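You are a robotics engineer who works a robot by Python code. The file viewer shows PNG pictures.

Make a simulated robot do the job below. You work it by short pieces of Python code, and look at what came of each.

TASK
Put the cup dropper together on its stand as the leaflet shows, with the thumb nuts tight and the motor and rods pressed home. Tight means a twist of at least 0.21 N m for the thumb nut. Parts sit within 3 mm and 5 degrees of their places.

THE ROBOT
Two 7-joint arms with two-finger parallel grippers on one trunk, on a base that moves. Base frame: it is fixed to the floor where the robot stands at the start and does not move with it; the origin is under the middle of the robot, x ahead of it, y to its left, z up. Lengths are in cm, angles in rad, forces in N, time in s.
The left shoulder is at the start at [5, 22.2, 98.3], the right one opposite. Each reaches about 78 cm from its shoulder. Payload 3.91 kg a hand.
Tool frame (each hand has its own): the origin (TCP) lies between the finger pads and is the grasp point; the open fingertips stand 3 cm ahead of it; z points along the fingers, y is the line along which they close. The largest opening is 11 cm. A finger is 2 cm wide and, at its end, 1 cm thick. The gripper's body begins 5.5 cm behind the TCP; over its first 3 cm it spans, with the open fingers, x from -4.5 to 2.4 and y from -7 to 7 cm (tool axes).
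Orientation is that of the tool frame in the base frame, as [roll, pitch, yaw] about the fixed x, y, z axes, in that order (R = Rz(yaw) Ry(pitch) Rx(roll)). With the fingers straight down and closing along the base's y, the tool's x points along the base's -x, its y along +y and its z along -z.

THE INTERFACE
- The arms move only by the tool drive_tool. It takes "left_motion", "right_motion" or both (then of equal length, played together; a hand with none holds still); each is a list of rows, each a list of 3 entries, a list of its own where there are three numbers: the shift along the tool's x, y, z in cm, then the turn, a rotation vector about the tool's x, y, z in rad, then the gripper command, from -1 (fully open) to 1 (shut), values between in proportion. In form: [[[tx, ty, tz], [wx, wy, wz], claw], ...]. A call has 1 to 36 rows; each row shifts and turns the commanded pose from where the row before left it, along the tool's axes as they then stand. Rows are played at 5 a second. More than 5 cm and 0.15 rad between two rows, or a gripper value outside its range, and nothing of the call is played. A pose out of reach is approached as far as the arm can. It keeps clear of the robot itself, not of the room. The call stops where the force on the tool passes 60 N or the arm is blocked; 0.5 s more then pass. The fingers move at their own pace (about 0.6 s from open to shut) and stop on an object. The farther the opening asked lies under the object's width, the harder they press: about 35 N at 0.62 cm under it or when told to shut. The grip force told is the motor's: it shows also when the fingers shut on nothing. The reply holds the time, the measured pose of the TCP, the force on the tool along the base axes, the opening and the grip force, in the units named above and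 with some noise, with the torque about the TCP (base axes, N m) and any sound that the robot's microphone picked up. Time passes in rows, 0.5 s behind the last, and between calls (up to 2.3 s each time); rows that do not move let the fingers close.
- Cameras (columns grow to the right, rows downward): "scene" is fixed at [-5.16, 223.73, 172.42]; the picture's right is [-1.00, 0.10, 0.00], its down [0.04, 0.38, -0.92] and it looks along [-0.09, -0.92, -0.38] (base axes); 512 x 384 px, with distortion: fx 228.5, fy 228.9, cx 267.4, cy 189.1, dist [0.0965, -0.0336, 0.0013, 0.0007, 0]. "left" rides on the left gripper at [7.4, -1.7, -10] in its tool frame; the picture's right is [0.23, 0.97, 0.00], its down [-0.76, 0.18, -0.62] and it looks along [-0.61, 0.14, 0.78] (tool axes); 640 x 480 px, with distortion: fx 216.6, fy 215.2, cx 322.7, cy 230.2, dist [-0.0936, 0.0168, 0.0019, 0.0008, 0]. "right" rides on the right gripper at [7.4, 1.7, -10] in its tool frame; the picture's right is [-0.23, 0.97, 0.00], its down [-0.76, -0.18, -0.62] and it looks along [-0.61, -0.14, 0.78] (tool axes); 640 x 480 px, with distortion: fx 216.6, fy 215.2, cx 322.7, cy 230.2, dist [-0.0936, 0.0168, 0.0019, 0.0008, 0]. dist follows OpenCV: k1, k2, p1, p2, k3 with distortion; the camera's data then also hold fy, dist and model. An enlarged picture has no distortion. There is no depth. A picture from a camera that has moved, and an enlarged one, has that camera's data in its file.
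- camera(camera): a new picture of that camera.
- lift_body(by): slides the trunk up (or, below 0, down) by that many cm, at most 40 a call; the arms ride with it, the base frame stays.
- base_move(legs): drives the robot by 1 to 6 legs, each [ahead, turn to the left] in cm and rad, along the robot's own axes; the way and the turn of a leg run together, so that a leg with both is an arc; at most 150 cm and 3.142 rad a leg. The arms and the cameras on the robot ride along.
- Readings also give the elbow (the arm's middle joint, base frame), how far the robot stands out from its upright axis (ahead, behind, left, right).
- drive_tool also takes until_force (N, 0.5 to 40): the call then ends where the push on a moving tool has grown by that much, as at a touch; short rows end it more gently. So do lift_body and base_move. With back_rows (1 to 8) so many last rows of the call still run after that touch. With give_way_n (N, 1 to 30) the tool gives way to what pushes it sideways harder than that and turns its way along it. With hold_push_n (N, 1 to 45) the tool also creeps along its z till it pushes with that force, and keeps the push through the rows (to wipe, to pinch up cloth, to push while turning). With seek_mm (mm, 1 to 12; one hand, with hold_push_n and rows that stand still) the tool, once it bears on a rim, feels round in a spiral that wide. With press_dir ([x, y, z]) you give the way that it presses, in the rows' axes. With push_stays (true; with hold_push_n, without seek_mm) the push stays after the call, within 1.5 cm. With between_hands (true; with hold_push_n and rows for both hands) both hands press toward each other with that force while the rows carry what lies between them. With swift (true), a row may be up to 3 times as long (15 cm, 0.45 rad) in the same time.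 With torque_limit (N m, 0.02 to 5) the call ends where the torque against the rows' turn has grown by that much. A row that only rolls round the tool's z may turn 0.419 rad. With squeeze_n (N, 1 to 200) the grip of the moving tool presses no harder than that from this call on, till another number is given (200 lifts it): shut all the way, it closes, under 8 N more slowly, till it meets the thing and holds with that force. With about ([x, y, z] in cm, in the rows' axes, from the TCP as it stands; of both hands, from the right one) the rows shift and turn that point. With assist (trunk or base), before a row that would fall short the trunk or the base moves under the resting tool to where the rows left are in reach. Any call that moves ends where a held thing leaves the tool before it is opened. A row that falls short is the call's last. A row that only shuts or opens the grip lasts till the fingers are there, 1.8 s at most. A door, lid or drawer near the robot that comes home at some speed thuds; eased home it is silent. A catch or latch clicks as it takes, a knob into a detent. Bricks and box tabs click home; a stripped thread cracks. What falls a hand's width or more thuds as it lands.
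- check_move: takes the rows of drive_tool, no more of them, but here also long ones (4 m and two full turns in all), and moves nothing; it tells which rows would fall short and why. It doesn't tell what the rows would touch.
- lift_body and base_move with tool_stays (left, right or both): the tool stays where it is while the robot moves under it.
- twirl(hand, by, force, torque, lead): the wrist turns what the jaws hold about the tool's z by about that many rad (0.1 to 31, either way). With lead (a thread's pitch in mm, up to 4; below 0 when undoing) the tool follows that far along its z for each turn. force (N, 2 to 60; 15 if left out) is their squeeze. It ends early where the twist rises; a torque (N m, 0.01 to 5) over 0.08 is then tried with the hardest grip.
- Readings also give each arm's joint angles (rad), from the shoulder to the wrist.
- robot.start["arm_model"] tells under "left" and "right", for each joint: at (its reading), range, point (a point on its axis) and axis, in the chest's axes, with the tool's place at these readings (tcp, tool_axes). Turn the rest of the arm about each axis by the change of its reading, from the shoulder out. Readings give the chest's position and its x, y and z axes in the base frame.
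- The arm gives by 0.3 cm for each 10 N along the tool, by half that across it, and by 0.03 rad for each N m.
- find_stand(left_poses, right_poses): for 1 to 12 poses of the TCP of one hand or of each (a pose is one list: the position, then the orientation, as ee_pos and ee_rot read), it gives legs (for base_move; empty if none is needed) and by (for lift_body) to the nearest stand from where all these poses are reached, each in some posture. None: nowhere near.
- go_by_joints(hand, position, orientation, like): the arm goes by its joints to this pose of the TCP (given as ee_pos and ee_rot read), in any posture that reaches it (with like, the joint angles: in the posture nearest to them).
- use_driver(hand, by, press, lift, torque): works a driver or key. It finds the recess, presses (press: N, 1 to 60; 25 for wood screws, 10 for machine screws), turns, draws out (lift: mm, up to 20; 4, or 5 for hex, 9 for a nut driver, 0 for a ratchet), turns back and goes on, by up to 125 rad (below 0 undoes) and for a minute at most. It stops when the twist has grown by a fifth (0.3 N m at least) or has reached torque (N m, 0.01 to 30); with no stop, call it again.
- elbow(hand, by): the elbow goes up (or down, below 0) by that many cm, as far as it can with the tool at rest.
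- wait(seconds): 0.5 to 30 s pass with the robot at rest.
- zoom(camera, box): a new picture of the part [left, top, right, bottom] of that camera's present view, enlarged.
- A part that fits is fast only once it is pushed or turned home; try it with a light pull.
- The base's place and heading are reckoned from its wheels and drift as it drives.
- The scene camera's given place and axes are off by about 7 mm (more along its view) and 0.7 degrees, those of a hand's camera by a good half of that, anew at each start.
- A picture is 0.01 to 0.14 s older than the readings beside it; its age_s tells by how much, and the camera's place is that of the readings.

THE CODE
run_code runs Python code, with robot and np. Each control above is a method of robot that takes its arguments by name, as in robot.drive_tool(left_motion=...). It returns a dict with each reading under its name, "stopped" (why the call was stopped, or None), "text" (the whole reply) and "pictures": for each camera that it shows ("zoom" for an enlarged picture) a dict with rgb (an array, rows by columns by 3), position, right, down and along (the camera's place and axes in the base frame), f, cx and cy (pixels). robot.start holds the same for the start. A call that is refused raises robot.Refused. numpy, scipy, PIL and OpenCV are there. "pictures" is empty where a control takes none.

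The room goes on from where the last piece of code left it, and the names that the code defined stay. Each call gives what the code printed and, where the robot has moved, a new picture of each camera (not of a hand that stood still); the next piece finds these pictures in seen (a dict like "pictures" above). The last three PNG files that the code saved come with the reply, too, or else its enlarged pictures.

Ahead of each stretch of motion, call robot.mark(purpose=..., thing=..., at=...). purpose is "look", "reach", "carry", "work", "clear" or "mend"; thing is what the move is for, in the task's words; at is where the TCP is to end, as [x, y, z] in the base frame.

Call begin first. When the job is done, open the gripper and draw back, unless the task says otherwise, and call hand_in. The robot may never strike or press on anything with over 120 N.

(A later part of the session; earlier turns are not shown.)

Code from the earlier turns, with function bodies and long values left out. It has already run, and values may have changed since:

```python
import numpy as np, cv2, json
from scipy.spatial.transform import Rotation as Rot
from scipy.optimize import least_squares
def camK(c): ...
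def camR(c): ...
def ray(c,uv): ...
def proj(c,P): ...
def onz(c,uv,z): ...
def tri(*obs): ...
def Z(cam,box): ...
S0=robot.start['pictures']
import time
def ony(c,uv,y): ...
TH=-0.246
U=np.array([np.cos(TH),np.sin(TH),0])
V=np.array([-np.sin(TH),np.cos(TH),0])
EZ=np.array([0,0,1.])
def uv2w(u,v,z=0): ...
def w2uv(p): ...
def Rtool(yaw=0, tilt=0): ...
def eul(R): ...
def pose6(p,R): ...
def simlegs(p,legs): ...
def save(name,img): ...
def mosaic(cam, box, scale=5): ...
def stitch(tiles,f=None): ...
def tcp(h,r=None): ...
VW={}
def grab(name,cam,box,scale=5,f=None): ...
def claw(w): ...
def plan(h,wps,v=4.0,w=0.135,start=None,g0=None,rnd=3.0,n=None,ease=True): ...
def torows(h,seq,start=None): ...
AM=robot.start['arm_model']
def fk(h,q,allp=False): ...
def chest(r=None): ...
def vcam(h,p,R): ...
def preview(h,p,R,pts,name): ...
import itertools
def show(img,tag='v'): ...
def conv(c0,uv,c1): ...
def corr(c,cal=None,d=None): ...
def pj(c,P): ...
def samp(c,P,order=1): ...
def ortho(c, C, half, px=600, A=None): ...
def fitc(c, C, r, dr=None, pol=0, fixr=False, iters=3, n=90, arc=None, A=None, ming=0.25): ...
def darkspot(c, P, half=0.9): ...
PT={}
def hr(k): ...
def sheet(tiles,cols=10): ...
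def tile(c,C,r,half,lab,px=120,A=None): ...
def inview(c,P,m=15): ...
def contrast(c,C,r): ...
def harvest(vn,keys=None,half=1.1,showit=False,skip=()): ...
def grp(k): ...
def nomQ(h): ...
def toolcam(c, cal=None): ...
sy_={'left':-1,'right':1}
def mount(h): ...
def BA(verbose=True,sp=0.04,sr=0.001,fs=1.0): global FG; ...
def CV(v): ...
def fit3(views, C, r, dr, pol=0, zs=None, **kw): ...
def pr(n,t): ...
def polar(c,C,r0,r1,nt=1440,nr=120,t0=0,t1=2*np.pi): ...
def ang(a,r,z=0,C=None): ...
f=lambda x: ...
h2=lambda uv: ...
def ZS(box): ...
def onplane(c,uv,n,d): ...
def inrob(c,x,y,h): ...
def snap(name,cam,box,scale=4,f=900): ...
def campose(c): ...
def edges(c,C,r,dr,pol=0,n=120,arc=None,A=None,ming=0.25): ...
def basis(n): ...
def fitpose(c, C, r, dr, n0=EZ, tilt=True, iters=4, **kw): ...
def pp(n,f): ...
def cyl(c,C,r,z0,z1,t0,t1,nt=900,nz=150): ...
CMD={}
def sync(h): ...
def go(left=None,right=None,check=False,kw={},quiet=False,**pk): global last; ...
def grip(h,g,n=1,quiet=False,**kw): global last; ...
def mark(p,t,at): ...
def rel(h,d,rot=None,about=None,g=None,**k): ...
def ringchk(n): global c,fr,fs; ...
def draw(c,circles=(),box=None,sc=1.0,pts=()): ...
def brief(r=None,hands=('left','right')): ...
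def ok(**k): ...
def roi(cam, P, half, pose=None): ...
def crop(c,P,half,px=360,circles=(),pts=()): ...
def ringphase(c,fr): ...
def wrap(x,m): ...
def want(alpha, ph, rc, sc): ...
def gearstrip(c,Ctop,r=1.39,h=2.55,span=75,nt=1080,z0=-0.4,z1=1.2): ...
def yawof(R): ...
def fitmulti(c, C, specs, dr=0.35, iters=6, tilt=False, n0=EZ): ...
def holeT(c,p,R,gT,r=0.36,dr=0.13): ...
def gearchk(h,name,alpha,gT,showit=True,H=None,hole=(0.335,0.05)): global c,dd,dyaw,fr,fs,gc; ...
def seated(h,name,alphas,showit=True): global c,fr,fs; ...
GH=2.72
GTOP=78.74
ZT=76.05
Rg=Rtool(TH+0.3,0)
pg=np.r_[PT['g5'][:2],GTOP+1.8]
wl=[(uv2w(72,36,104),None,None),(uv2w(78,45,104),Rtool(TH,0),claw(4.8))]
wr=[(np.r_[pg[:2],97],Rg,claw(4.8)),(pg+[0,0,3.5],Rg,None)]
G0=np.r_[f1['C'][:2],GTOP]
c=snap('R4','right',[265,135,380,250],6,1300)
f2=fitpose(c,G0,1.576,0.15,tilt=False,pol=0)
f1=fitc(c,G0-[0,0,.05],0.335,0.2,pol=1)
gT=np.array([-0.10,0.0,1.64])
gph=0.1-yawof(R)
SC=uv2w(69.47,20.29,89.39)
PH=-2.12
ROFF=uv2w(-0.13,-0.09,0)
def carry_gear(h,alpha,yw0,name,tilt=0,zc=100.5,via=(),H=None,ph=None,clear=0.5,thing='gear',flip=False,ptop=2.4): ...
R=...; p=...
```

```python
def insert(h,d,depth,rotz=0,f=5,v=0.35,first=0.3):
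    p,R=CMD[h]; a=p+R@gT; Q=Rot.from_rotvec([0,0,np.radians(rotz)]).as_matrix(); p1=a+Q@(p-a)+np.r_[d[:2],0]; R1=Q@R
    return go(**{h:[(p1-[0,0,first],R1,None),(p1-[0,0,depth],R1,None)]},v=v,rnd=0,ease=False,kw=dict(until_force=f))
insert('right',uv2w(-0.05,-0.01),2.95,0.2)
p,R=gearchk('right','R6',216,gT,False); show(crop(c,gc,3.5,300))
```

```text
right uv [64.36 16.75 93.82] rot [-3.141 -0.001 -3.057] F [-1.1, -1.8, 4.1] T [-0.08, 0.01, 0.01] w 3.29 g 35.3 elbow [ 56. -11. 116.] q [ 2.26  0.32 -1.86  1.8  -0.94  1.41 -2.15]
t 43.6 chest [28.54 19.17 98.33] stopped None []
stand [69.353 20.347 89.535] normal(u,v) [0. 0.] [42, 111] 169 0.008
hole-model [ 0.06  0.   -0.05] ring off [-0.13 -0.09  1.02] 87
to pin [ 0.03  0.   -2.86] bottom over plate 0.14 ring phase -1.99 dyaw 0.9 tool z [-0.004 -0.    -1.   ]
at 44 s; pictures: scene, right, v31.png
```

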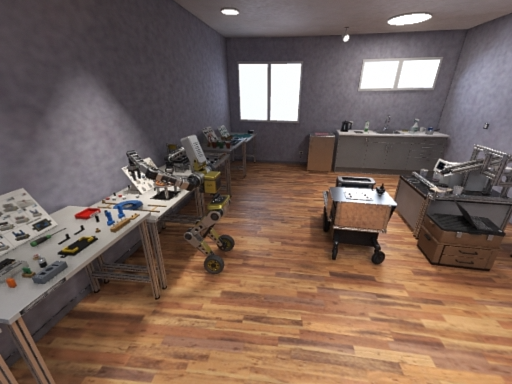

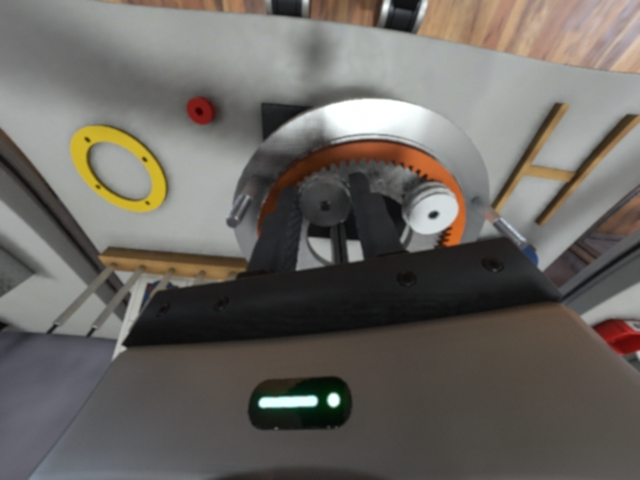

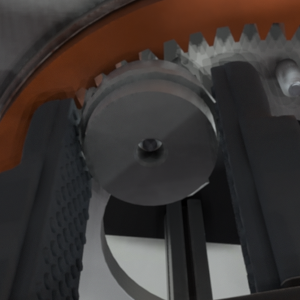

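```python
pr=uv2w(64,4,104)
mark('clear','gear 2',pr)
grip('right',claw(4.3),quiet=True)
go(right=[(np.r_[CMD['right'][0][:2],101],None,None),(pr,Rtool(TH+0.2,0),None)],rnd=3)
GH=2.8
def basepose(r=None):
    c_,C=chest(r); return np.r_[w2uv(c_)[:2],np.arctan2(C[:,0]@V,C[:,0]@U),c_[2]]
def emu(h,B,poses,dz=0):
    # would these poses be reached if the base stood at B=(u,v,heading)?  (only asks the planner)
    b=basepose(); Q=Rot.from_euler('z',b[2]-B[2]).as_matrix(); o=uv2w(B[0],B[1]); o0=uv2w(b[0],b[1],-dz)
    seq=[(o0+Q@(p-o),Q@R,-0.0) for p,R in poses]
    r=robot.check_move(**{h+'_motion':torows(h,seq,CMD[h])}); return r['text']
Rv=lambda yw,t=0: Rtool(TH+np.radians(yw),np.radians(t))
FL=np.diag([-1.,-1,1])
def up(P,z): return np.r_[P[:2],z]
B=(39.5,34.2,-0.95)
for yw in (0,-30):
  print('yaw',yw)
  for n,P,z in [('g2',PT['g2'],80.5),('g4',PT['g4'],80.5),('pinion',PT['pinion'],80.5),('n3',PT['n3'],79.3),('sp2',PT['sp2'],80.5),('sp1',PT['sp1'],80.5)]:
    print(n,emu('left',B,[(uv2w(90,35,100),Rv(yw)),(up(P,88),Rv(yw)),(up(P,z),Rv(yw))]))
  for n,P,z in [('A',ang(180,6),94),('F',ang(288,6),94),('stud1',ang(120,9.68),94),('stud2',ang(240,9.68),94)]:
    print(n,emu('left',B,[(uv2w(85,30,101),Rv(yw)),(up(P,101),Rv(yw)),(up(P,z),Rv(yw))]))
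save('blank.png',np.zeros((8,8,3),np.uint8))
```

```text
right uv [ 64.01   4.01 104.07] rot [ 3.141 -0.003  3.094] F [0.3, 1.1, 0.4] T [0.01, -0.01, 0.03] w 4.24 g 0.0 elbow [ 50. -20. 117.] q [ 2.44  0.68 -1.81  1.78 -0.85  1.76 -2.26]
t 46.5 chest [28.56 19.18 98.33] stopped None []
yaw 0
g2 left hand would fall short: row 1 (row 1: joint 1, 6 at its end (1 is at the shoulder); short by 3.2 cm and 0.105 rad; another posture of the arm reaches the last pose; with assist the robot looks for a place from which the rows are in reach)
g4 left hand would fall short: row 1, 2 (row 1: joint 1, 6 at its end (1 is at the shoulder); short by 3.2 cm and 0.105 rad; another posture of the arm reaches the last pose; with assist the robot looks for a place from which the rows are in reach)
pinion left hand would fall short: row 1, 2, 3 (row 1: joint 1, 6 at its end (1 is at the shoulder); short by 3.2 cm and 0.105 rad; another posture of the arm reaches the last pose; with assist the robot looks for a place from which the rows are in reach)
n3 left hand would fall short: row 1, 2 (row 1: joint 1, 6 at its end (1 is at the shoulder); short by 3.2 cm and 0.105 rad; another posture of the arm reaches the last pose; with assist the robot looks for a place from which the rows are in reach)
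sp2 left hand would fall short: row 1, 2, 3 (row 1: joint 1, 6 at its end (1 is at the shoulder); short by 3.2 cm and 0.105 rad; another posture of the arm reaches the last pose; with assist the robot looks for a place from which the rows are in reach)
sp1 left hand would fall short: row 1 (row 1: joint 1, 6 at its end (1 is at the shoulder); short by 3.2 cm and 0.105 rad; another posture of the arm reaches the last pose; with assist the robot looks for a place from which the rows are in reach)
A every row is in reach
F every row is in reach
stud1 left hand would fall short: row 3 (row 3: joint 4 at its end (1 is at the shoulder); short by 1.3 cm and 0.0 rad; the last pose is in reach with the trunk moved by -5.0 cm; with assist the robot looks for a place from which the rows are in reach)
stud2 every row is in reach
yaw -30
g2 left hand would fall short: row 1, 2 (row 1: joint 1, 6 at its end (1 is at the shoulder); short by 3.2 cm and 0.052 rad; another posture of the arm reaches the last pose; with assist the robot looks for a place from which the rows are in reach)
g4 left hand would fall short: row 1, 2 (row 1: joint 1, 6 at its end (1 is at the shoulder); short by 3.2 cm and 0.052 rad; another posture of the arm reaches the last pose; with assist the robot looks for a place from which the rows are in reach)
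pinion left hand would fall short: row 1, 2, 3 (row 1: joint 1, 6 at its end (1 is at the shoulder); short by 3.2 cm and 0.052 rad; another posture of the arm reaches the last pose; with assist the robot looks for a place from which the rows are in reach)
n3 left hand would fall short: row 1, 2, 3 (row 1: joint 1, 6 at its end (1 is at the shoulder); short by 3.2 cm and 0.052 rad; another posture of the arm reaches the last pose; with assist the robot looks for a place from which the rows are in reach)
sp2 left hand would fall short: row 1, 2, 3 (row 1: joint 1, 6 at its end (1 is at the shoulder); short by 3.2 cm and 0.052 rad; another posture of the arm reaches the last pose; with assist the robot looks for a place from which the rows are in reach)
sp1 left hand would fall short: row 1 (row 1: joint 1, 6 at its end (1 is at the shoulder); short by 3.2 cm and 0.052 rad; another posture of the arm reaches the last pose; with assist the robot looks for a place from which the rows are in reach)
A every row is in reach
F every row is in reach
stud1 left hand would fall short: row 3 (row 3: joint 4 at its end (1 is at the shoulder); short by 1.5 cm and 0.0 rad; the last pose is in reach with the trunk moved by -5.0 cm; with assist the robot looks for a place from which the rows are in reach)
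stud2 every row is in reach
at 46 s; pictures: scene, right, blank.png
```

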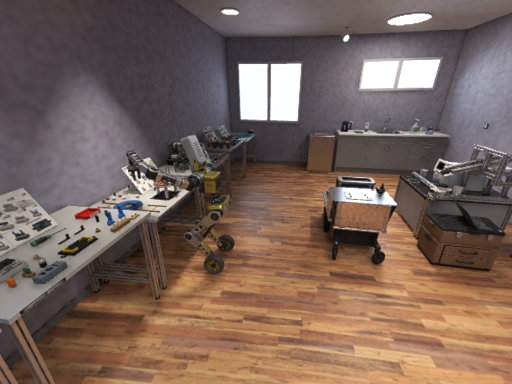

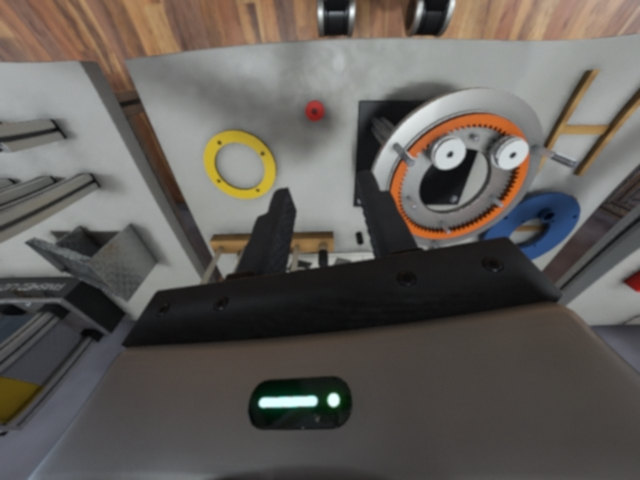

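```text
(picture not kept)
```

```python
import re
def short(t):
    if 'every row' in t: return 'ok'
    m=re.search(r'fall short: row ([\d, ]+) \(row \d+: (.*?)(\(1 is at the shoulder\))?; short by ([\d.]+) cm and ([\d.]+)',t)
    return f"r{m.group(1).strip()}:{m.group(2).replace('at its end','').replace('joint','j').strip()[:28]}:{m.group(4)}/{m.group(5)}" if m else t[:80]
def sp3pose(az=-78,tl=58,back=2.3,zg=77.9):
    R=Rv(az,tl)@FL; return up(PT['sp3'],zg)-back*R[:,2],R
def trial(B,dz,yw=-10):
    out=[]; R=Rv(yw); st=[(uv2w(72,22,101),R),(uv2w(80,30,99),R),(uv2w(92,36,90),R)]
    for n,P,z in [('g2',PT['g2'],80.5),('g4',PT['g4'],80.5),('pin',PT['pinion'],80.5),('n3',PT['n3'],79.3),('sp2',PT['sp2'],80.5)]:
        out.append(n+' '+short(emu('left',B,st+[(up(P,86),R),(up(P,z),R)],dz)))
    for n,P,z,y in [('A',ang(180,6),94,90),('A-',ang(180,6),94,-90),('D',ang(72,6),94,yw),('s1',ang(120,9.68),94,yw),('s2',ang(240,9.68),94,yw)]:
        out.append(n+' '+short(emu('left',B,[(uv2w(72,22,101),R),(up(P,101),Rv(y)),(up(P,z),Rv(y))],dz)))
    print(B,dz,' | '.join(out))
for B in [(42,29,-0.8),(42,36,-0.8),(45,30,-0.6),(45,36,-0.6)]:
    for dz in (0,5,10): trial(B,dz)
save('blank2.png',np.zeros((8,8,3),np.uint8))
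```

```text
(42, 29, -0.8) 0 g2 ok | g4 ok | pin ok | n3 ok | sp2 ok | A ok | A- ok | D ok | s1 r3:j 4:3.4/0.0 | s2 ok
(42, 29, -0.8) 5 g2 ok | g4 ok | pin ok | n3 ok | sp2 ok | A ok | A- ok | D r3:j 4:3.2/0.0 | s1 r2, 3:j 4:2.0/0.0 | s2 ok
(42, 29, -0.8) 10 g2 ok | g4 ok | pin ok | n3 ok | sp2 ok | A r3:j 4:2.3/0.0 | A- r3:j 4:1.9/0.0 | D r2, 3:j 4:1.1/0.0 | s1 r2, 3:j 4:6.9/0.0 | s2 ok
(42, 36, -0.8) 0 g2 ok | g4 ok | pin ok | n3 ok | sp2 r4, 5:the arm is stretched:1.1/0.0 | A ok | A- ok | D ok | s1 ok | s2 ok
(42, 36, -0.8) 5 g2 ok | g4 ok | pin ok | n3 ok | sp2 r4, 5:the arm is stretched:0.7/0.0 | A ok | A- ok | D ok | s1 ok | s2 ok
(42, 36, -0.8) 10 g2 ok | g4 ok | pin ok | n3 ok | sp2 r4, 5:the arm is stretched:0.7/0.0 | A ok | A- ok | D ok | s1 r3:j 4:5.2/0.0 | s2 ok
(45, 30, -0.6) 0 g2 ok | g4 ok | pin ok | n3 ok | sp2 ok | A ok | A- ok | D ok | s1 r2, 3:the arm would meet the robot:3.9/0.0 | s2 ok
(45, 30, -0.6) 5 g2 ok | g4 ok | pin ok | n3 ok | sp2 ok | A ok | A- ok | D ok | s1 r2, 3:the arm would meet the robot:1.9/0.0 | s2 ok
(45, 30, -0.6) 10 g2 ok | g4 ok | pin ok | n3 ok | sp2 r5:the arm is stretched:0.9/0.0 | A ok | A- ok | D ok | s1 r2, 3:j 4:2.0/0.0 | s2 ok
(45, 36, -0.6) 0 g2 ok | g4 ok | pin ok | n3 ok | sp2 r4, 5:the arm is stretched:2.1/0.0 | A ok | A- ok | D ok | s1 r2:the arm would meet the robot:0.5/0.0 | s2 r2, 3:the arm would meet the other:0.6/0.0
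(45, 36, -0.6) 5 g2 ok | g4 ok | pin ok | n3 ok | sp2 r4, 5:the arm is stretched:1.7/0.0 | A ok | A- ok | D ok | s1 ok | s2 r2, 3:the arm would meet the other:1.8/0.0
(45, 36, -0.6) 10 g2 ok | g4 ok | pin ok | n3 ok | sp2 r4, 5:the arm is stretched:1.8/0.0 | A ok | A- ok | D ok | s1 ok | s2 r2, 3:the arm would meet the other:1.8/0.0
at 46 s; pictures: scene, blank2.png
```

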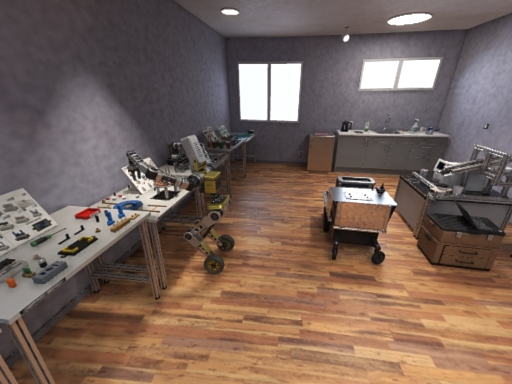

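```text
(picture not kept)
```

```python
cA=snap('L15w','left',[0,310,120,420],3,500); cB=CV('L2'); cC=snap('L15x','left',[430,290,640,480],3,500); cD=CV('L1')
def wallimg(c,u,v0,v1,z0,z1,n=4):
    vv=np.linspace(v1,v0,int((v1-v0)*n)); zz=np.linspace(z1,z0,int((z1-z0)*n)); P=u*U+vv[None,:,None]*V+zz[:,None,None]*EZ
    return np.nan_to_num(samp(c,P))
zw=ZS([60,110,150,200])
ims=[wallimg(c_,125,-40,70,60,125,4).astype(np.uint8) for c_ in (cA,cB,zw,cD)]
show(np.vstack([np.hstack(ims[:2]),np.hstack(ims[2:])]))
```

```text
at 46 s; pictures: v32.png
```

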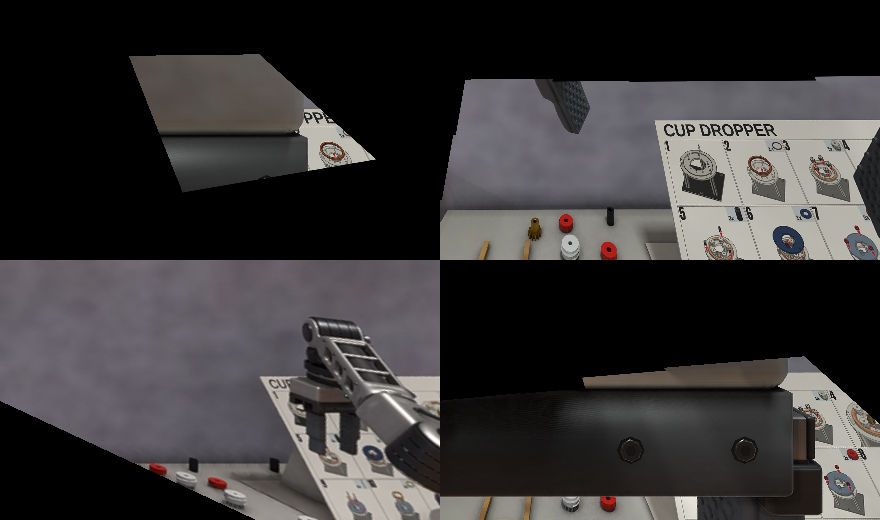

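```python
from scipy.ndimage import gaussian_filter
def hp(I):
    g=np.log(I.mean(2)+1); g=gaussian_filter(g,2); g=g-gaussian_filter(g,14); g=g-g.mean(1,keepdims=True); return g/g.std()
for u in np.arange(120,134,1.0):
    a=hp(wallimg(cB,u,26,60,78,92)); b=hp(wallimg(zw,u,26,60,78,92)); a2=hp(wallimg(cB,u,22,32,80,102)); b2=hp(wallimg(zw,u,22,32,80,102))
    print(u,round((a*b).mean(),2),end=' | ')
cz=snap('L15y','left',[385,170,465,250],6,1300)
show(cv2.resize(cz['rgb'],None,fx=.8,fy=.8))
```

```text
120.0 0.17 | 121.0 0.15 | 122.0 0.08 | 123.0 -0.01 | 124.0 -0.08 | 125.0 -0.09 | 126.0 -0.07 | 127.0 -0.06 | 128.0 -0.06 | 129.0 -0.05 | 130.0 -0.05 | 131.0 -0.04 | 132.0 -0.02 | 133.0 -0.01 |
at 46 s; pictures: v33.png
```

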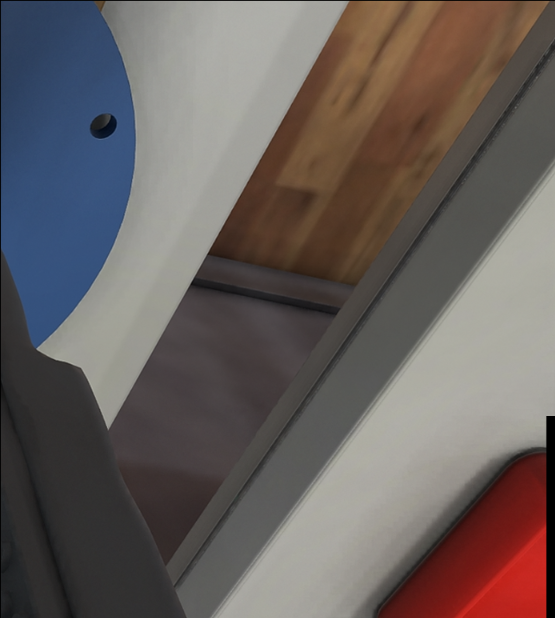

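```python
for uv in [(215,256),(352,286)]: print('floor line',w2uv(onz(cz,np.array(uv)/.8,0)))
u0=w2uv(onz(cz,np.array((215,256))/.8,0))[0]
P=onplane(cz,np.array((198,278))/.8,U,u0); print('skirting top front',w2uv(P)); print('skirting top back',w2uv(onz(cz,np.array((193,285))/.8,P[2])))
c3=corr(VW['L3']); print('from L3',[w2uv(onz(c3,np.array(uv)*2,0)) for uv in [(900,571),(990,594)]])
# wider sweep on a bigger patch
for u in np.arange(120,146,1.5):
    a=hp(wallimg(cB,u,28,58,80,98)); b=hp(wallimg(zw,u,28,58,80,98)); print(u,round((a*b).mean(),2),end=' | ')
ims=[np.clip(128+50*hp(wallimg(c_,127,22,62,78,100,8)),0,255).astype(np.uint8) for c_ in (cB,zw)]; show(np.hstack(ims))
```

```text
floor line [121.938 112.708   0.   ]
floor line [122.005 131.712   0.   ]
skirting top front [121.938 107.901   7.05 ]
skirting top back [122.952 107.782   7.05 ]
from L3 [array([122.21 , 113.655,   0.   ]), array([121.682, 142.5  ,   0.   ])]
120.0 0.03 | 121.5 0.01 | 123.0 -0.02 | 124.5 -0.03 | 126.0 -0.03 | 127.5 -0.03 | 129.0 -0.02 | 130.5 -0.02 | 132.0 -0.01 | 133.5 -0.0 | 135.0 -0.0 | 136.5 -0.01 | 138.0 -0.0 | 139.5 0.01 | 141.0 0.03 | 142.5 0.06 | 144.0 0.07 | 145.5 0.07 |
at 46 s; pictures: v34.png
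```

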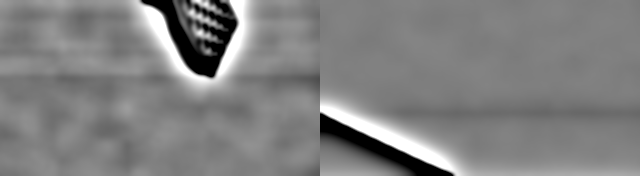

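```python
WALL=123.05
def ik(h,p,R,B,q0,elb=None):
    o=uv2w(B[0],B[1],B[3]); C=Rot.from_euler('z',TH+B[2]).as_matrix(); pl=C.T@(p-o); Rl=C.T@R; rg=np.array(AM[h]['range'])
    def f(q):
        P,Q,pts=fk(h,q,True); return np.r_[P-pl,20*Rot.from_matrix(Rl.T@Q).as_rotvec(),0.05*(q-q0)]
    s_=least_squares(f,np.clip(q0,rg[:,0]+1e-3,rg[:,1]-1e-3),bounds=(rg[:,0],rg[:,1])); pts=fk(h,s_.x,True)[2]
    return s_.x,np.linalg.norm(s_.fun[:6]),[o+C@x for x in pts]
def boxpts(x,y,z,n=7):
    g=np.array(np.meshgrid(*[np.linspace(a,b,n) for a,b in (x,y,z)])).reshape(3,-1).T; return g
def handpts(h,w=2.5):
    s=sy_[h]
    return {'finger':np.vstack([boxpts((-1,1),(w/2,w/2+1),(0,3),4),boxpts((-1,1),(-w/2-1,-w/2),(0,3),4),boxpts((-1.1,1.1),(-w/2-1.7,w/2+1.7),(-5.5,0),4)]),
            'body':boxpts((-4.5,2.4),(-5.3,5.3),(-11,-5.5)),'cam':boxpts((6,10.3),(s*1.7-1.8,s*1.7+1.8),(-13,-9.2),4),'wrist':boxpts((-3.3,3.3),(-3.3,3.3),(-22,-11),5)}
def obst(P):
    # distances of points to: wall, table, leaflet board, its prop
    Q=np.c_[P@U,P@V,P[:,2]]; u,v,z=Q.T; out={'wall':WALL-u,'table':z-ZT}
    e=np.array([109.16-94.05,102.33-76.35]); L=np.linalg.norm(e); e/=L; s=(u-94.05)*e[0]+(z-76.35)*e[1]; t=(u-94.05)*e[1]-(z-76.35)*e[0]
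    dv=np.maximum(np.maximum(v-23.15,-18.9-v),0)
    out['board']=np.sqrt(np.maximum(np.maximum(-s,s-L),0)**2+np.maximum(np.abs(t-.15)-.15,0)**2+dv**2)
    db=((u-111.7)+(z-76.5)*0.298)/1.043; dv2=v-15.6; dt=-t
    m=np.c_[db,dv2,dt]; out['prop']=np.where(m.max(1)>0,np.linalg.norm(np.maximum(m,0),axis=1),m.max(1))
    return out
def clear(h,p,R,w=2.5,pts=None):
    res={}
    H=dict(handpts(h,w)); H={k:p+X@R.T for k,X in H.items()}
    for k,X in H.items():
        for o,d in obst(X).items():
            if d.min()<res.get(o,(99,))[0]: res[o]=(round(float(d.min()),1),k)
    if pts is not None:
        X=np.linspace(pts[3],pts[5],15); res['forearm']={o:round(float(d.min()-4.2),1) for o,d in obst(X).items()}
    return res
B4=(43,34.5,-0.8,98.3)
for az,tl in [(-78,58),(-82,58),(-80,62),(-75,62),(-80,52)]:
    p,R=sp3pose(az,tl); q,e,pts=ik('left',p,R,B4,np.array([2.0,0.8,-1.8,0.8,-1.0,1.3,0.3]))
    print(az,tl,round(e,2),q.round(2),'elbow',w2uv(pts[3]).round(0),'wrist',w2uv(pts[5]).round(0),clear('left',p,R,2.6,pts))
p,R=sp3pose(-80,60); pre=p+9*V+[0,0,1.5]
print(emu('left',B4,[(uv2w(80,32,99),Rv(30)),(uv2w(98,36,88),Rv(100)),(uv2w(110,32,86),Rv(-80,35)@FL),(pre,R),(p,R)]))
trial(B4[:3],0)
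save('blank3.png',np.zeros((8,8,3),np.uint8))
```

```text
-78 58 0.0 [ 1.32  0.82 -1.4   0.78 -0.84  0.71 -1.05] elbow [92. 45. 93.] wrist [114.  27.  89.] {'wall': (1.3, 'body'), 'table': (0.6, 'finger'), 'board': (6.7, 'wrist'), 'prop': (0.6, 'body'), 'forearm': {'wall': 4.9, 'table': 8.9, 'board': 5.8, 'prop': 8.9}}
-82 58 0.0 [ 1.32  0.77 -1.37  0.66 -0.78  0.82 -1.18] elbow [92. 44. 93.] wrist [115.  28.  89.] {'wall': (0.9, 'body'), 'table': (0.6, 'finger'), 'board': (7.8, 'wrist'), 'prop': (1.1, 'body'), 'forearm': {'wall': 3.7, 'table': 8.9, 'board': 6.2, 'prop': 9.6}}
-80 62 0.0 [ 1.26  0.81 -1.3   0.74 -0.77  0.74 -1.2 ] elbow [92. 45. 92.] wrist [114.  28.  88.] {'wall': (1.2, 'body'), 'table': (0.6, 'finger'), 'board': (8.0, 'wrist'), 'prop': (0.8, 'body'), 'forearm': {'wall': 4.4, 'table': 7.7, 'board': 6.9, 'prop': 9.7}}
-75 62 0.0 [ 1.25  0.86 -1.33  0.88 -0.85  0.59 -1.03] elbow [92. 47. 92.] wrist [113.  28.  88.] {'wall': (1.8, 'body'), 'table': (0.6, 'finger'), 'board': (6.6, 'wrist'), 'prop': (0.2, 'body'), 'forearm': {'wall': 6.0, 'table': 7.7, 'board': 6.1, 'prop': 8.8}}
-80 52 0.0 [ 1.4   0.76 -1.49  0.68 -0.87  0.82 -1.02] elbow [92. 43. 95.] wrist [115.  26.  91.] {'wall': (1.0, 'body'), 'table': (0.6, 'finger'), 'board': (5.9, 'wrist'), 'prop': (0.9, 'body'), 'forearm': {'wall': 4.1, 'table': 10.8, 'board': 4.6, 'prop': 8.6}}
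every row is in reach
(43, 34.5, -0.8) 0 g2 ok | g4 ok | pin ok | n3 ok | sp2 ok | A ok | A- ok | D ok | s1 ok | s2 ok
at 46 s; pictures: scene, blank3.png
```

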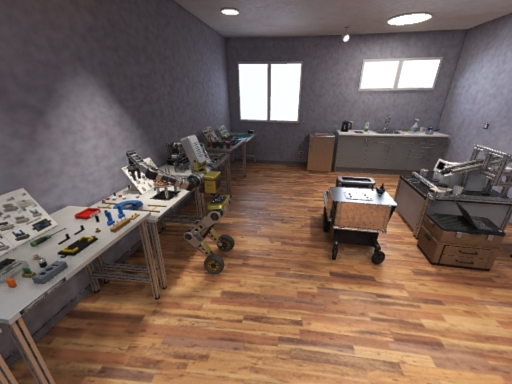

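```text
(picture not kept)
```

```python
b0=basepose(); print(b0)
h1=1.5
f=lambda q: simlegs(b0[:3],[[2,h1-b0[2]],[q[0],0],[q[1],-0.8-h1]])[:2]-[43,34.3]
q=least_squares(f,[10,15]).x; legs=[[2.0,float(h1-b0[2])],[float(q[0]),0.0],[float(q[1]),-0.8-h1]]; print(legs)
def sweep(b0,legs):
    out=[];b=np.array(b0[:3])
    for L,a in legs:
        out+=[simlegs(b,[[L*t,a*t]]) for t in np.linspace(0.02,1,40)]; b=out[-1]
    return np.array(out)
def bodyclear(S):
    def W(x,y): return np.c_[S[:,0]+x*np.cos(S[:,2])-y*np.sin(S[:,2]),S[:,1]+x*np.sin(S[:,2])+y*np.cos(S[:,2])]
    low=np.vstack([W(*p) for p in [(23,15),(23,-15),(23,7),(3,19),(-18,19),(3,-19),(-18,-19)]]); hi=np.vstack([W(*p) for p in [(-2,10),(-2,-10),(-4,15),(-4,-15),(-29,15),(-29,-15)]])
    print('to legs',[round(np.linalg.norm(low-l,axis=1).min()-2.9,1) for l in [(59.5,62),(59.5,-21.5),(59.6,73.6)]],'hip to edge',round(53.6-hi[:,0].max(),1))
    return W
W=bodyclear(sweep(b0,legs)); hp_=W(49.4,25.8); print('left hand max u',hp_[:,0].max(),hp_[::12].round(0).tolist())
```

```text
[28.558 19.182 -0.001 98.33 ]
[[2.0, 1.500894648364794], [9.358633942719667, 0.0], [16.697180268043972, -2.3]]
to legs [np.float64(4.4), np.float64(22.1), np.float64(14.5)] hip to edge 2.6
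left hand max u 97.22077444467041 [[77.0, 46.0], [61.0, 65.0], [38.0, 75.0], [14.0, 74.0], [8.0, 74.0], [8.0, 76.0], [8.0, 79.0], [24.0, 87.0], [64.0, 83.0], [92.0, 54.0]]
at 46 s; pictures: none, as the robot has not moved
```

```python
mark('reach','far gears',uv2w(96,17,104))
last=robot.base_move(legs=legs); brief(); print(basepose())
CMD.clear()
```

```text
left uv [ 94.33  47.69 103.93] rot [-3.138  0.003  2.627] F [0.0, 0.1, 0.6] T [-0.02, 0.01, 0.03] w 4.74 g 0.1 elbow [ 75.  66. 112.] q [ 2.17  0.64 -1.74  1.17 -1.19  1.93 -2.58]
right uv [ 69.88  12.05 104.06] rot [3.139 0.001 2.823] F [-0.6, -0.8, -0.2] T [-0.02, 0.01, -0.01] w 4.24 g 0.0 elbow [ 49.  -7. 117.] q [ 2.46  0.68 -1.83  1.78 -0.84  1.74 -2.27]
t 59.8 chest [39.79 36.34 98.22] stopped stopped in leg 3: the robot was blocked (the scanner: something stands in the base's way); the commanded pose is now the measured one ['stops so far: 1', "stopped in leg 3: the robot was blocked (the scanner: something stands in the base's way); the commanded pose is now the measured one"]
[39.787 36.343 -0.273 98.22 ]
at 60 s; pictures: scene, right, left
```

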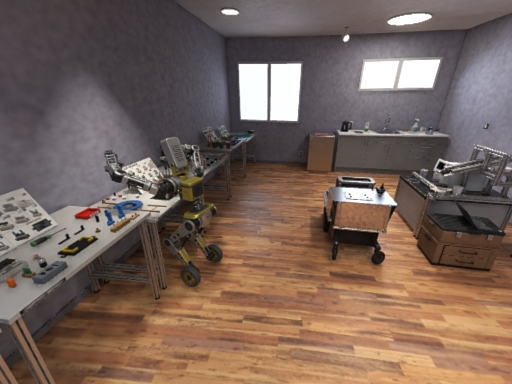

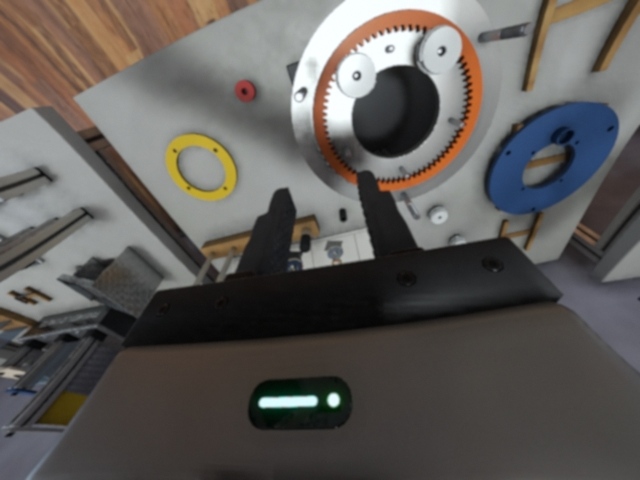

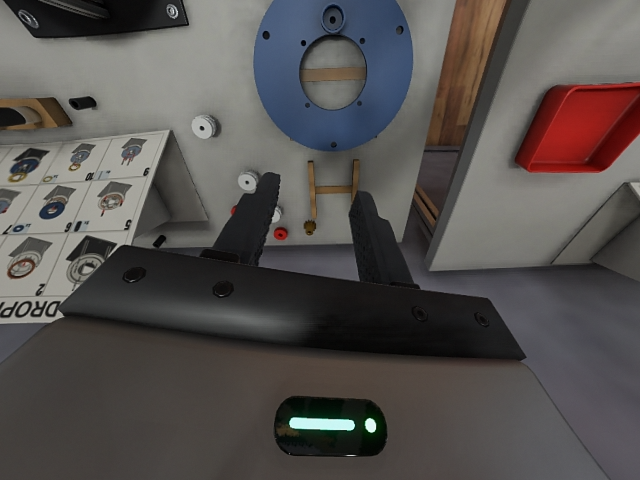

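```python
print(last['text'][-700:])
a=ZS([135,165,235,240]); b=ZS([135,225,235,300])
show(cv2.resize(np.vstack([a['rgb'],b['rgb']]),None,fx=1.4,fy=1.4,interpolation=cv2.INTER_CUBIC))
```

```text
8]
right_ee_pos: [70.71, -5.33, 104.06]
right_ee_rot: [3.139, 0.001, 2.823]
right_wrist_force: [-0.6, -0.8, -0.2]
right_ft_torque: [-0.02, 0.01, -0.01]
right_gripper_width: 4.24
right_grasp_force: 0.0
right_joint angles: [2.456, 0.681, -1.831, 1.782, -0.845, 1.742, -2.267]
right_elbow: [46.02, -18.99, 116.85]
trunk travel left (down, up): [-22.4, 25.8]
robot x, y, heading: [46.98, 25.74, -0.523]
stands out: [54.1, 29.3, 44.9, 46.1]
chest position: [47.44, 25.56, 98.22]
chest axes: [[0.8684, -0.4959, 0.0], [0.4959, 0.8684, 0.0], [0.0, 0.0, 1.0]]
stops so far: 1
stopped in leg 3: the robot was blocked (the scanner: something stands in the base's way); the commanded pose is now the measured one
at 60 s; pictures: v35.png
```

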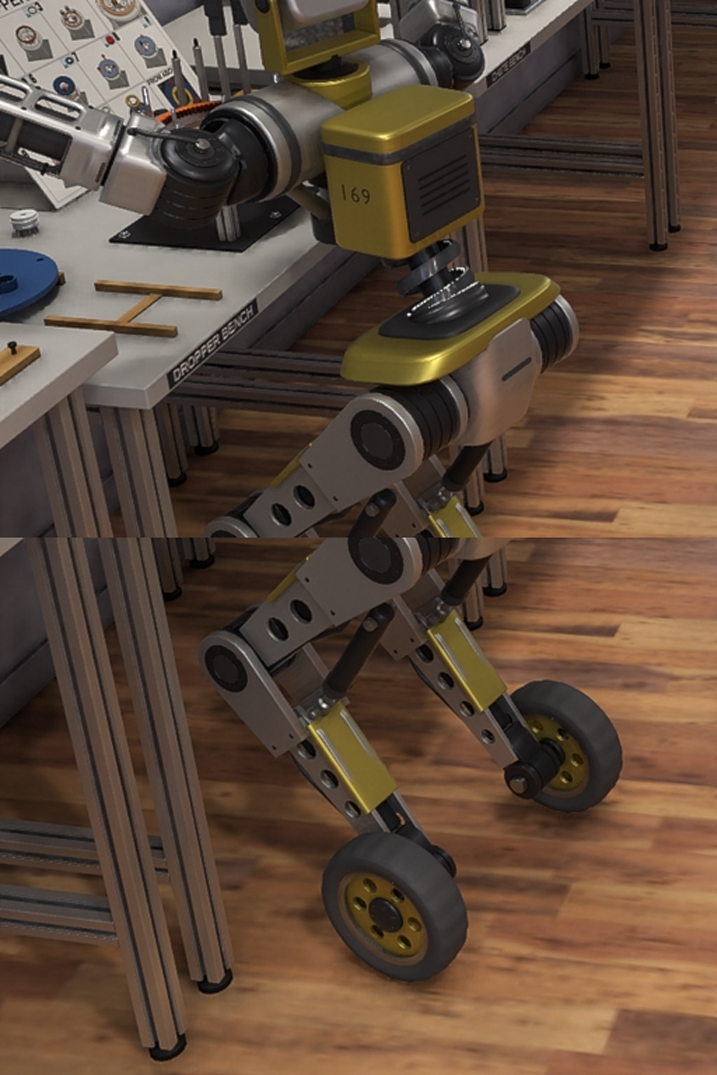

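```python
XR=np.eye(3); XT=np.zeros(3)     # odometry -> map
def tomap(c,cam=None):
    o=dict(c); o['position']=XR@np.array(c['position'])+XT
    for k in ('right','down','along'): o[k]=XR@np.array(c[k])
    if cam: o['cam']=cam
    return o
def Z(cam,box):
    z=robot.zoom(camera=cam,box=[int(round(b)) for b in box])['pictures']['zoom']
    return z if cam=='scene' else tomap(z,cam)
def pic(h): return tomap(robot.camera(camera=h)['pictures'][h],h)
def tcp(h,r=None):
    r=r or last
    return XR@np.array(r[h+'_ee_pos'],float)+XT, XR@Rot.from_euler('xyz',r[h+'_ee_rot']).as_matrix()
def chest(r=None):
    r=r or last; return XR@np.array(r['chest position'])+XT, XR@np.array(r['chest axes']).T
def sync(h): CMD[h]=campose(pic(h)); return CMD[h]
def mark(p,t,at): robot.mark(purpose=p,thing=t,at=[round(float(x),2) for x in XR.T@(np.array(at)-XT)])
def roi(cam,P,half,pose=None):
    c=corr(pic(cam)); Q=np.array([P+half*np.array(d) for d in itertools.product((-1,0,1),(-1,0,1),(-.3,.3))])
    Qc=(Q-c['position'])@camR(c).T; Q=Q[(Qc[:,2]>0.35*np.linalg.norm(Qc,axis=1))]; uv=proj(c,Q)
    return [max(uv[:,0].min(),0),max(uv[:,1].min(),0),min(uv[:,0].max(),640),min(uv[:,1].max(),480)]
def reloc(pairs,apply=True):
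    # pairs: (point as now measured, its place on the map)
    global XR,XT
    A=np.array([a for a,b in pairs])[:,:2]; B=np.array([b for a,b in pairs])[:,:2]; a0,b0=A.mean(0),B.mean(0)
    H=(A-a0).T@(B-b0); th=np.arctan2(H[0,1]-H[1,0],H[0,0]+H[1,1]); Q=Rot.from_euler('z',th).as_matrix(); t=np.r_[b0,0]-Q@np.r_[a0,0]
    print('turn %.4f'%th,'shift',w2uv(np.r_[b0-a0,0]).round(2),'res',np.linalg.norm(A@Q[:2,:2].T+t[:2]-B,axis=1).round(2))
    if apply:
        XR,XT=Q@XR,Q@XT+t
        for h in list(CMD): CMD[h]=(Q@CMD[h][0]+t,Q@CMD[h][1])
EP=1
c=snap('L16','left',[60,0,420,270],4,900)
fcv=fitmulti(c,np.mean([PT[k] for k in ['cH1','cH2','cH3']],0),[(4.59,0,0,120),(10.755,0,0,200)],dr=1.6,iters=9); pp('cover',fcv)
off=fcv['C']-np.mean([PT[k] for k in ['cH1','cH2','cH3']],0); off[2]=0; prs=[]; tl=[]
for k in ['cH1','cH2','cH3','cr1','cr2','cr3','cr4','g2','g3','n3']:
    f=fitc(c,darkspot(c,PT[k]+off,1.0),hr(k),0.2,pol=1)
    if f and f['inl']>0.6 and abs(f['r']-hr(k))<0.06: prs.append((f['C'],PT[k])); tl.append(tile(c,f['C'],f['r'],0.8,k,90))
reloc(prs); print(basepose()); show(sheet(tl,10))
```

```text
cover [88.249 49.714 78.449] normal(u,v) [0. 0.] [93, 154] 277 0.0097
turn 0.0135 shift [-0.38  0.58  0.  ] res [0.02 0.01 0.01 0.02 0.02 0.01 0.01 0.02 0.03 0.04]
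[39.525 36.202 -0.259 98.22 ]
at 60 s; pictures: v36.png
```

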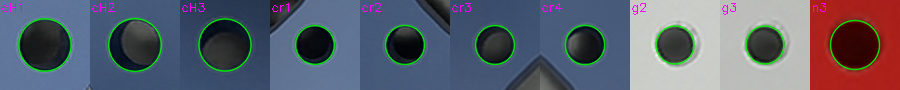

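```python
b0=basepose(); legs=[[0.0,float(-0.80-b0[2])],[3.8,0.0]]; bodyclear(sweep(b0,legs))
mark('reach','far gears',uv2w(95,16,104))
last=robot.base_move(legs=legs); brief(); print(basepose()); CMD.clear()
```

```text
to legs [np.float64(10.5), np.float64(27.6), np.float64(18.6)] hip to edge 3.5
left uv [ 94.1   47.75 104.08] rot [-3.139  0.003  2.612] F [-0.5, 1.0, -0.7] T [0.0, 0.01, 0.02] w 4.74 g 0.0 elbow [ 76.  66. 112.] q [ 2.17  0.64 -1.74  1.17 -1.19  1.93 -2.58]
right uv [ 69.53  11.87 103.98] rot [3.139 0.001 2.811] F [0.3, -0.4, 0.5] T [-0.04, 0.04, 0.01] w 4.24 g 0.2 elbow [ 48.  -7. 116.] q [ 2.46  0.68 -1.83  1.78 -0.84  1.74 -2.27]
t 61.9 chest [39.79 36.34 98.22] stopped stopped in leg 1: the robot was blocked (the scanner: something stands in the base's way); the commanded pose is now the measured one ['stops so far: 2', "stopped in leg 1: the robot was blocked (the scanner: something stands in the base's way); the commanded pose is now the measured one"]
[39.525 36.202 -0.273 98.22 ]
at 62 s; pictures: scene, right, left
```

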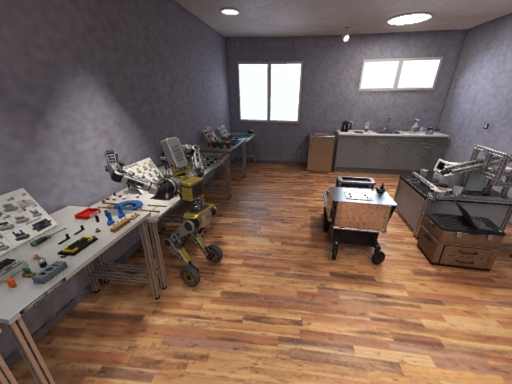

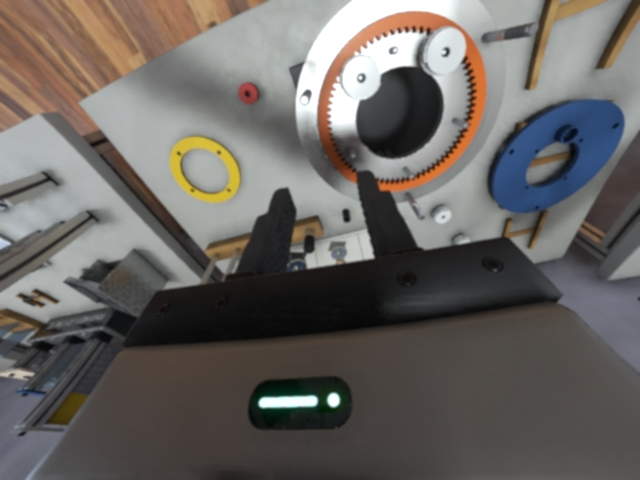

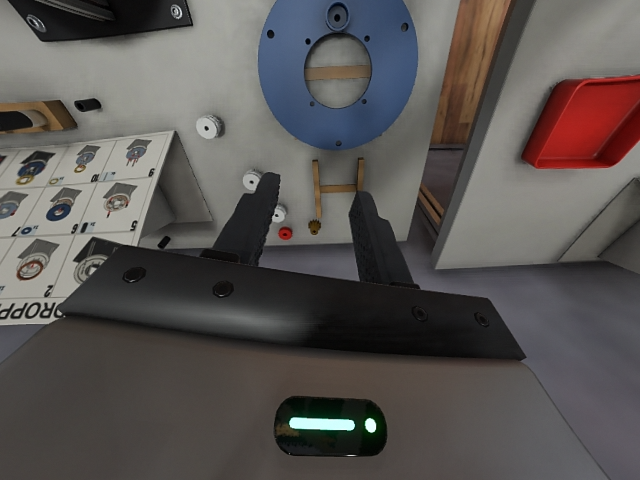

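```python
def fstand(h,poses):
    ps=[pose6(XR.T@(p-XT),XR.T@R) for p,R in poses]; r=robot.find_stand(**{h+'_poses':ps})
    if r.get('legs') is None: return None
    b=simlegs(basepose()[:3],r['legs']); s=sy_[h]*-1
    sh=b[:2]+np.array([5*np.cos(b[2])-s*22.2*np.sin(b[2]),5*np.sin(b[2])+s*22.2*np.cos(b[2])])
    return b.round(2).tolist(),r['by'],'shoulder',sh.round(1).tolist()
t0=time.time()
for v in (45,25,5):
    for u in (104,108,111,114,118,122):
        print(u,v,fstand('left',[(uv2w(u,v,80),Rv(0))]))
print(time.time()-t0)
c0=corr(dict(S0['right'],cam='right')); print('feet',[w2uv(onz(c0,uv,0)).round(1) for uv in [(437,126),(456,127),(283,122),(265,121)]])
save('blank4.png',np.zeros((8,8,3),np.uint8))
```

```text
104 45 ([32.3, 38.22, -1.32], 0.0, 'shoulder', [55.0, 38.9])
108 45 ([32.3, 38.22, -1.32], 0.0, 'shoulder', [55.0, 38.9])
111 45 None
114 45 None
118 45 None
122 45 None
104 25 ([33.46, 14.53, -1.32], 0.0, 'shoulder', [56.2, 15.2])
108 25 ([33.46, 14.53, -1.32], 0.0, 'shoulder', [56.2, 15.2])
111 25 ([33.46, 14.53, -1.32], 0.0, 'shoulder', [56.2, 15.2])
114 25 None
118 25 None
122 25 None
104 5 ([33.46, 14.53, -1.32], 0.0, 'shoulder', [56.2, 15.2])
108 5 ([33.46, 14.53, -1.32], 0.0, 'shoulder', [56.2, 15.2])
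111 5 None
114 5 None
118 5 None
122 5 None
7.57614278793335
feet [array([58.3, 61.2,  0. ]), array([58.2, 72.3,  0. ]), array([ 58.7, -22.7,   0. ]), array([ 58.1, -32.4,   0. ])]
at 62 s; pictures: scene, blank4.png
```

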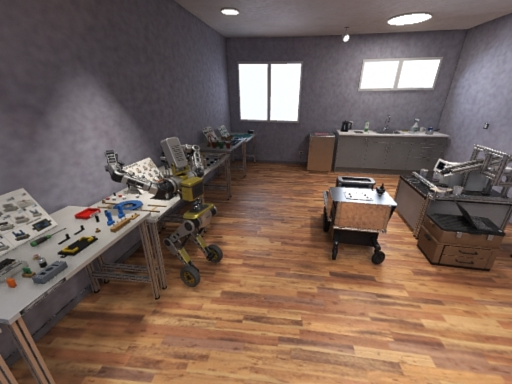

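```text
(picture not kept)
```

```python
def probe(B,z=98.2,reach=72):
    o=uv2w(B[0],B[1],z); C=Rot.from_euler('z',TH+B[2]).as_matrix(); P={}
    for h,s_ in (('left',1),('right',-1)):
        P[h+'_poses']=[]
        for az,el in ((0,0),(100,0),(30,45),(30,-45)):
            R=C@Rtool(np.radians(az*s_),np.radians(90+el))@FL; p=o+C@[5,22.2*s_,0]+reach*R[:,2]; P[h+'_poses'].append(pose6(XR.T@(p-XT),XR.T@R))
    r=robot.find_stand(**P)
    return None if r.get('legs') is None else (simlegs(basepose()[:3],r['legs']).round(2).tolist(),r['by'])
b0=basepose()
def gridpt(i,j,k): return (b0[0]+7.5*(i*np.cos(b0[2])-j*np.sin(b0[2])),b0[1]+7.5*(i*np.sin(b0[2])+j*np.cos(b0[2])),b0[2]+k*np.pi/6)
t0=time.time()
for k in (0,-1,-2,-3):
    for i,j in [(-1,-1),(0,-4),(0,-3),(0,-2),(0,-1),(1,-4),(1,-3),(1,-2)]:
        B=gridpt(i,j,k); print(np.round(B,2),probe(B))
print(time.time()-t0)
save('blank5.png',np.zeros((8,8,3),np.uint8))
```

```text
code65:7: UserWarning: Gimbal lock detected. Setting third angle to zero since it is not possible to uniquely determine all angles.
  R=C@Rtool(np.radians(az*s_),np.radians(90+el))@FL; p=o+C@[5,22.2*s_,0]+reach*R[:,2]; P[h+'_poses'].append(pose6(XR.T@(p-XT),XR.T@R))
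[30.28 31.   -0.27] ([37.5, 28.98, -0.27], 0.0)
[31.45  7.31 -0.27] ([31.44, 7.31, -0.27], 0.0)
[33.47 14.53 -0.27] ([33.46, 14.53, -0.27], 0.0)
[35.49 21.76 -0.27] ([35.48, 21.76, -0.27], 0.0)
[37.51 28.98 -0.27] ([37.5, 28.98, -0.27], 0.0)
[38.67  5.29 -0.27] None
[40.69 12.51 -0.27] None
[42.71 19.74 -0.27] None
[30.28 31.   -0.8 ] ([30.28, 31.0, -0.8], 0.0)
[31.45  7.31 -0.8 ] ([31.44, 7.31, -0.8], 0.0)
[33.47 14.53 -0.8 ] ([33.46, 14.53, -0.8], 0.0)
[35.49 21.76 -0.8 ] None
[37.51 28.98 -0.8 ] None
[38.67  5.29 -0.8 ] None
[40.69 12.51 -0.8 ] None
[42.71 19.74 -0.8 ] None
[30.28 31.   -1.32] ([30.28, 31.0, -1.32], 0.0)
[31.45  7.31 -1.32] ([31.44, 7.31, -1.32], 0.0)
[33.47 14.53 -1.32] ([33.46, 14.53, -1.32], 0.0)
[35.49 21.76 -1.32] None
[37.51 28.98 -1.32] None
[38.67  5.29 -1.32] None
[40.69 12.51 -1.32] None
[42.71 19.74 -1.32] None
[30.28 31.   -1.84] ([28.26, 23.78, -1.84], 0.0)
[31.45  7.31 -1.84] ([29.42, 0.09, -1.84], 0.0)
[33.47 14.53 -1.84] ([31.44, 7.31, -1.84], 0.0)
[35.49 21.76 -1.84] ([33.46, 14.53, -1.84], 0.0)
[37.51 28.98 -1.84] None
[38.67  5.29 -1.84] None
[40.69 12.51 -1.84] None
[42.71 19.74 -1.84] None
7.010301351547241
at 62 s; pictures: scene, blank5.png
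```

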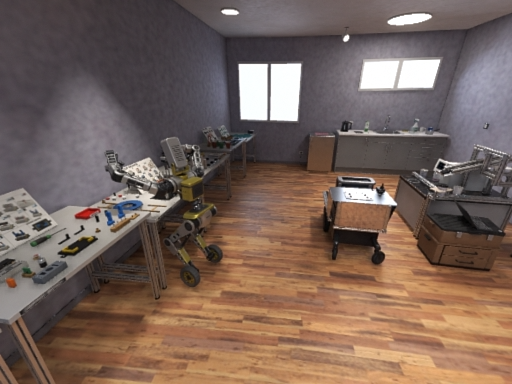

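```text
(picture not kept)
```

```python
import warnings; warnings.filterwarnings('ignore')
for z in (83,88,93,108,118):
    print(z,[(np.round(gridpt(i,j,k),1).tolist(),probe(gridpt(i,j,k),z,74)) for i,j,k in [(0,-3,-2),(0,-2,-2),(1,-3,0),(0,-2,-1)]])
# finer steps in u, and other headings
cands=sorted([(gridpt(i,j,0)[0],i,j) for i in range(-2,3) for j in range(-7,3) if 31<gridpt(i,j,0)[0]<46 and -2<gridpt(i,j,0)[1]<46])
for k in (1,0,-1,-2,-3,-4):
    print('heading %.2f'%gridpt(0,0,k)[2],[(round(u,1),round(gridpt(i,j,k)[1]),(lambda r: r is not None and abs(r[0][0]-u)<.1)(probe(gridpt(i,j,k),98.2,75))) for u,i,j in cands])
save('blank6.png',np.zeros((8,8,3),np.uint8))
```

```text
83 [([33.5, 14.5, -1.3], None), ([35.5, 21.8, -1.3], None), ([40.7, 12.5, -0.3], None), ([35.5, 21.8, -0.8], None)]
88 [([33.5, 14.5, -1.3], ([33.46, 14.53, -1.32], -10.0)), ([35.5, 21.8, -1.3], None), ([40.7, 12.5, -0.3], None), ([35.5, 21.8, -0.8], None)]
93 [([33.5, 14.5, -1.3], None), ([35.5, 21.8, -1.3], None), ([40.7, 12.5, -0.3], None), ([35.5, 21.8, -0.8], None)]
108 [([33.5, 14.5, -1.3], ([33.46, 14.53, -1.32], 10.0)), ([35.5, 21.8, -1.3], None), ([40.7, 12.5, -0.3], None), ([35.5, 21.8, -0.8], None)]
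118 [([33.5, 14.5, -1.3], None), ([35.5, 21.8, -1.3], None), ([40.7, 12.5, -0.3], None), ([35.5, 21.8, -0.8], None)]
heading 0.25 [(np.float64(31.4), 7, False), (np.float64(32.3), 38, False), (np.float64(33.5), 15, False), (np.float64(34.3), 45, False), (np.float64(35.5), 22, False), (np.float64(36.6), -2, False), (np.float64(37.5), 29, False), (np.float64(38.7), 5, False), (np.float64(39.5), 36, False), (np.float64(40.7), 13, False), (np.float64(41.5), 43, False), (np.float64(42.7), 20, False), (np.float64(44.7), 27, False), (np.float64(45.9), 3, False)]
heading -0.27 [(np.float64(31.4), 7, False), (np.float64(32.3), 38, False), (np.float64(33.5), 15, False), (np.float64(34.3), 45, False), (np.float64(35.5), 22, False), (np.float64(36.6), -2, False), (np.float64(37.5), 29, False), (np.float64(38.7), 5, False), (np.float64(39.5), 36, False), (np.float64(40.7), 13, False), (np.float64(41.5), 43, False), (np.float64(42.7), 20, False), (np.float64(44.7), 27, False), (np.float64(45.9), 3, False)]
heading -0.80 [(np.float64(31.4), 7, False), (np.float64(32.3), 38, False), (np.float64(33.5), 15, False), (np.float64(34.3), 45, False), (np.float64(35.5), 22, False), (np.float64(36.6), -2, False), (np.float64(37.5), 29, False), (np.float64(38.7), 5, False), (np.float64(39.5), 36, False), (np.float64(40.7), 13, False), (np.float64(41.5), 43, False), (np.float64(42.7), 20, False), (np.float64(44.7), 27, False), (np.float64(45.9), 3, False)]
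heading -1.32 [(np.float64(31.4), 7, False), (np.float64(32.3), 38, False), (np.float64(33.5), 15, False), (np.float64(34.3), 45, False), (np.float64(35.5), 22, False), (np.float64(36.6), -2, False), (np.float64(37.5), 29, False), (np.float64(38.7), 5, False), (np.float64(39.5), 36, False), (np.float64(40.7), 13, False), (np.float64(41.5), 43, False), (np.float64(42.7), 20, False), (np.float64(44.7), 27, False), (np.float64(45.9), 3, False)]
heading -1.84 [(np.float64(31.4), 7, False), (np.float64(32.3), 38, False), (np.float64(33.5), 15, False), (np.float64(34.3), 45, False), (np.float64(35.5), 22, False), (np.float64(36.6), -2, False), (np.float64(37.5), 29, False), (np.float64(38.7), 5, False), (np.float64(39.5), 36, False), (np.float64(40.7), 13, False), (np.float64(41.5), 43, False), (np.float64(42.7), 20, False), (np.float64(44.7), 27, False), (np.float64(45.9), 3, False)]
heading -2.37 [(np.float64(31.4), 7, False), (np.float64(32.3), 38, False), (np.float64(33.5), 15, False), (np.float64(34.3), 45, False), (np.float64(35.5), 22, False), (np.float64(36.6), -2, False), (np.float64(37.5), 29, False), (np.float64(38.7), 5, False), (np.float64(39.5), 36, False), (np.float64(40.7), 13, False), (np.float64(41.5), 43, False), (np.float64(42.7), 20, False), (np.float64(44.7), 27, False), (np.float64(45.9), 3, False)]
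at 62 s; pictures: scene, blank6.png
```

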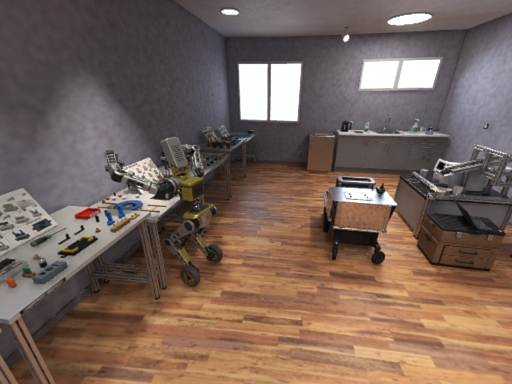

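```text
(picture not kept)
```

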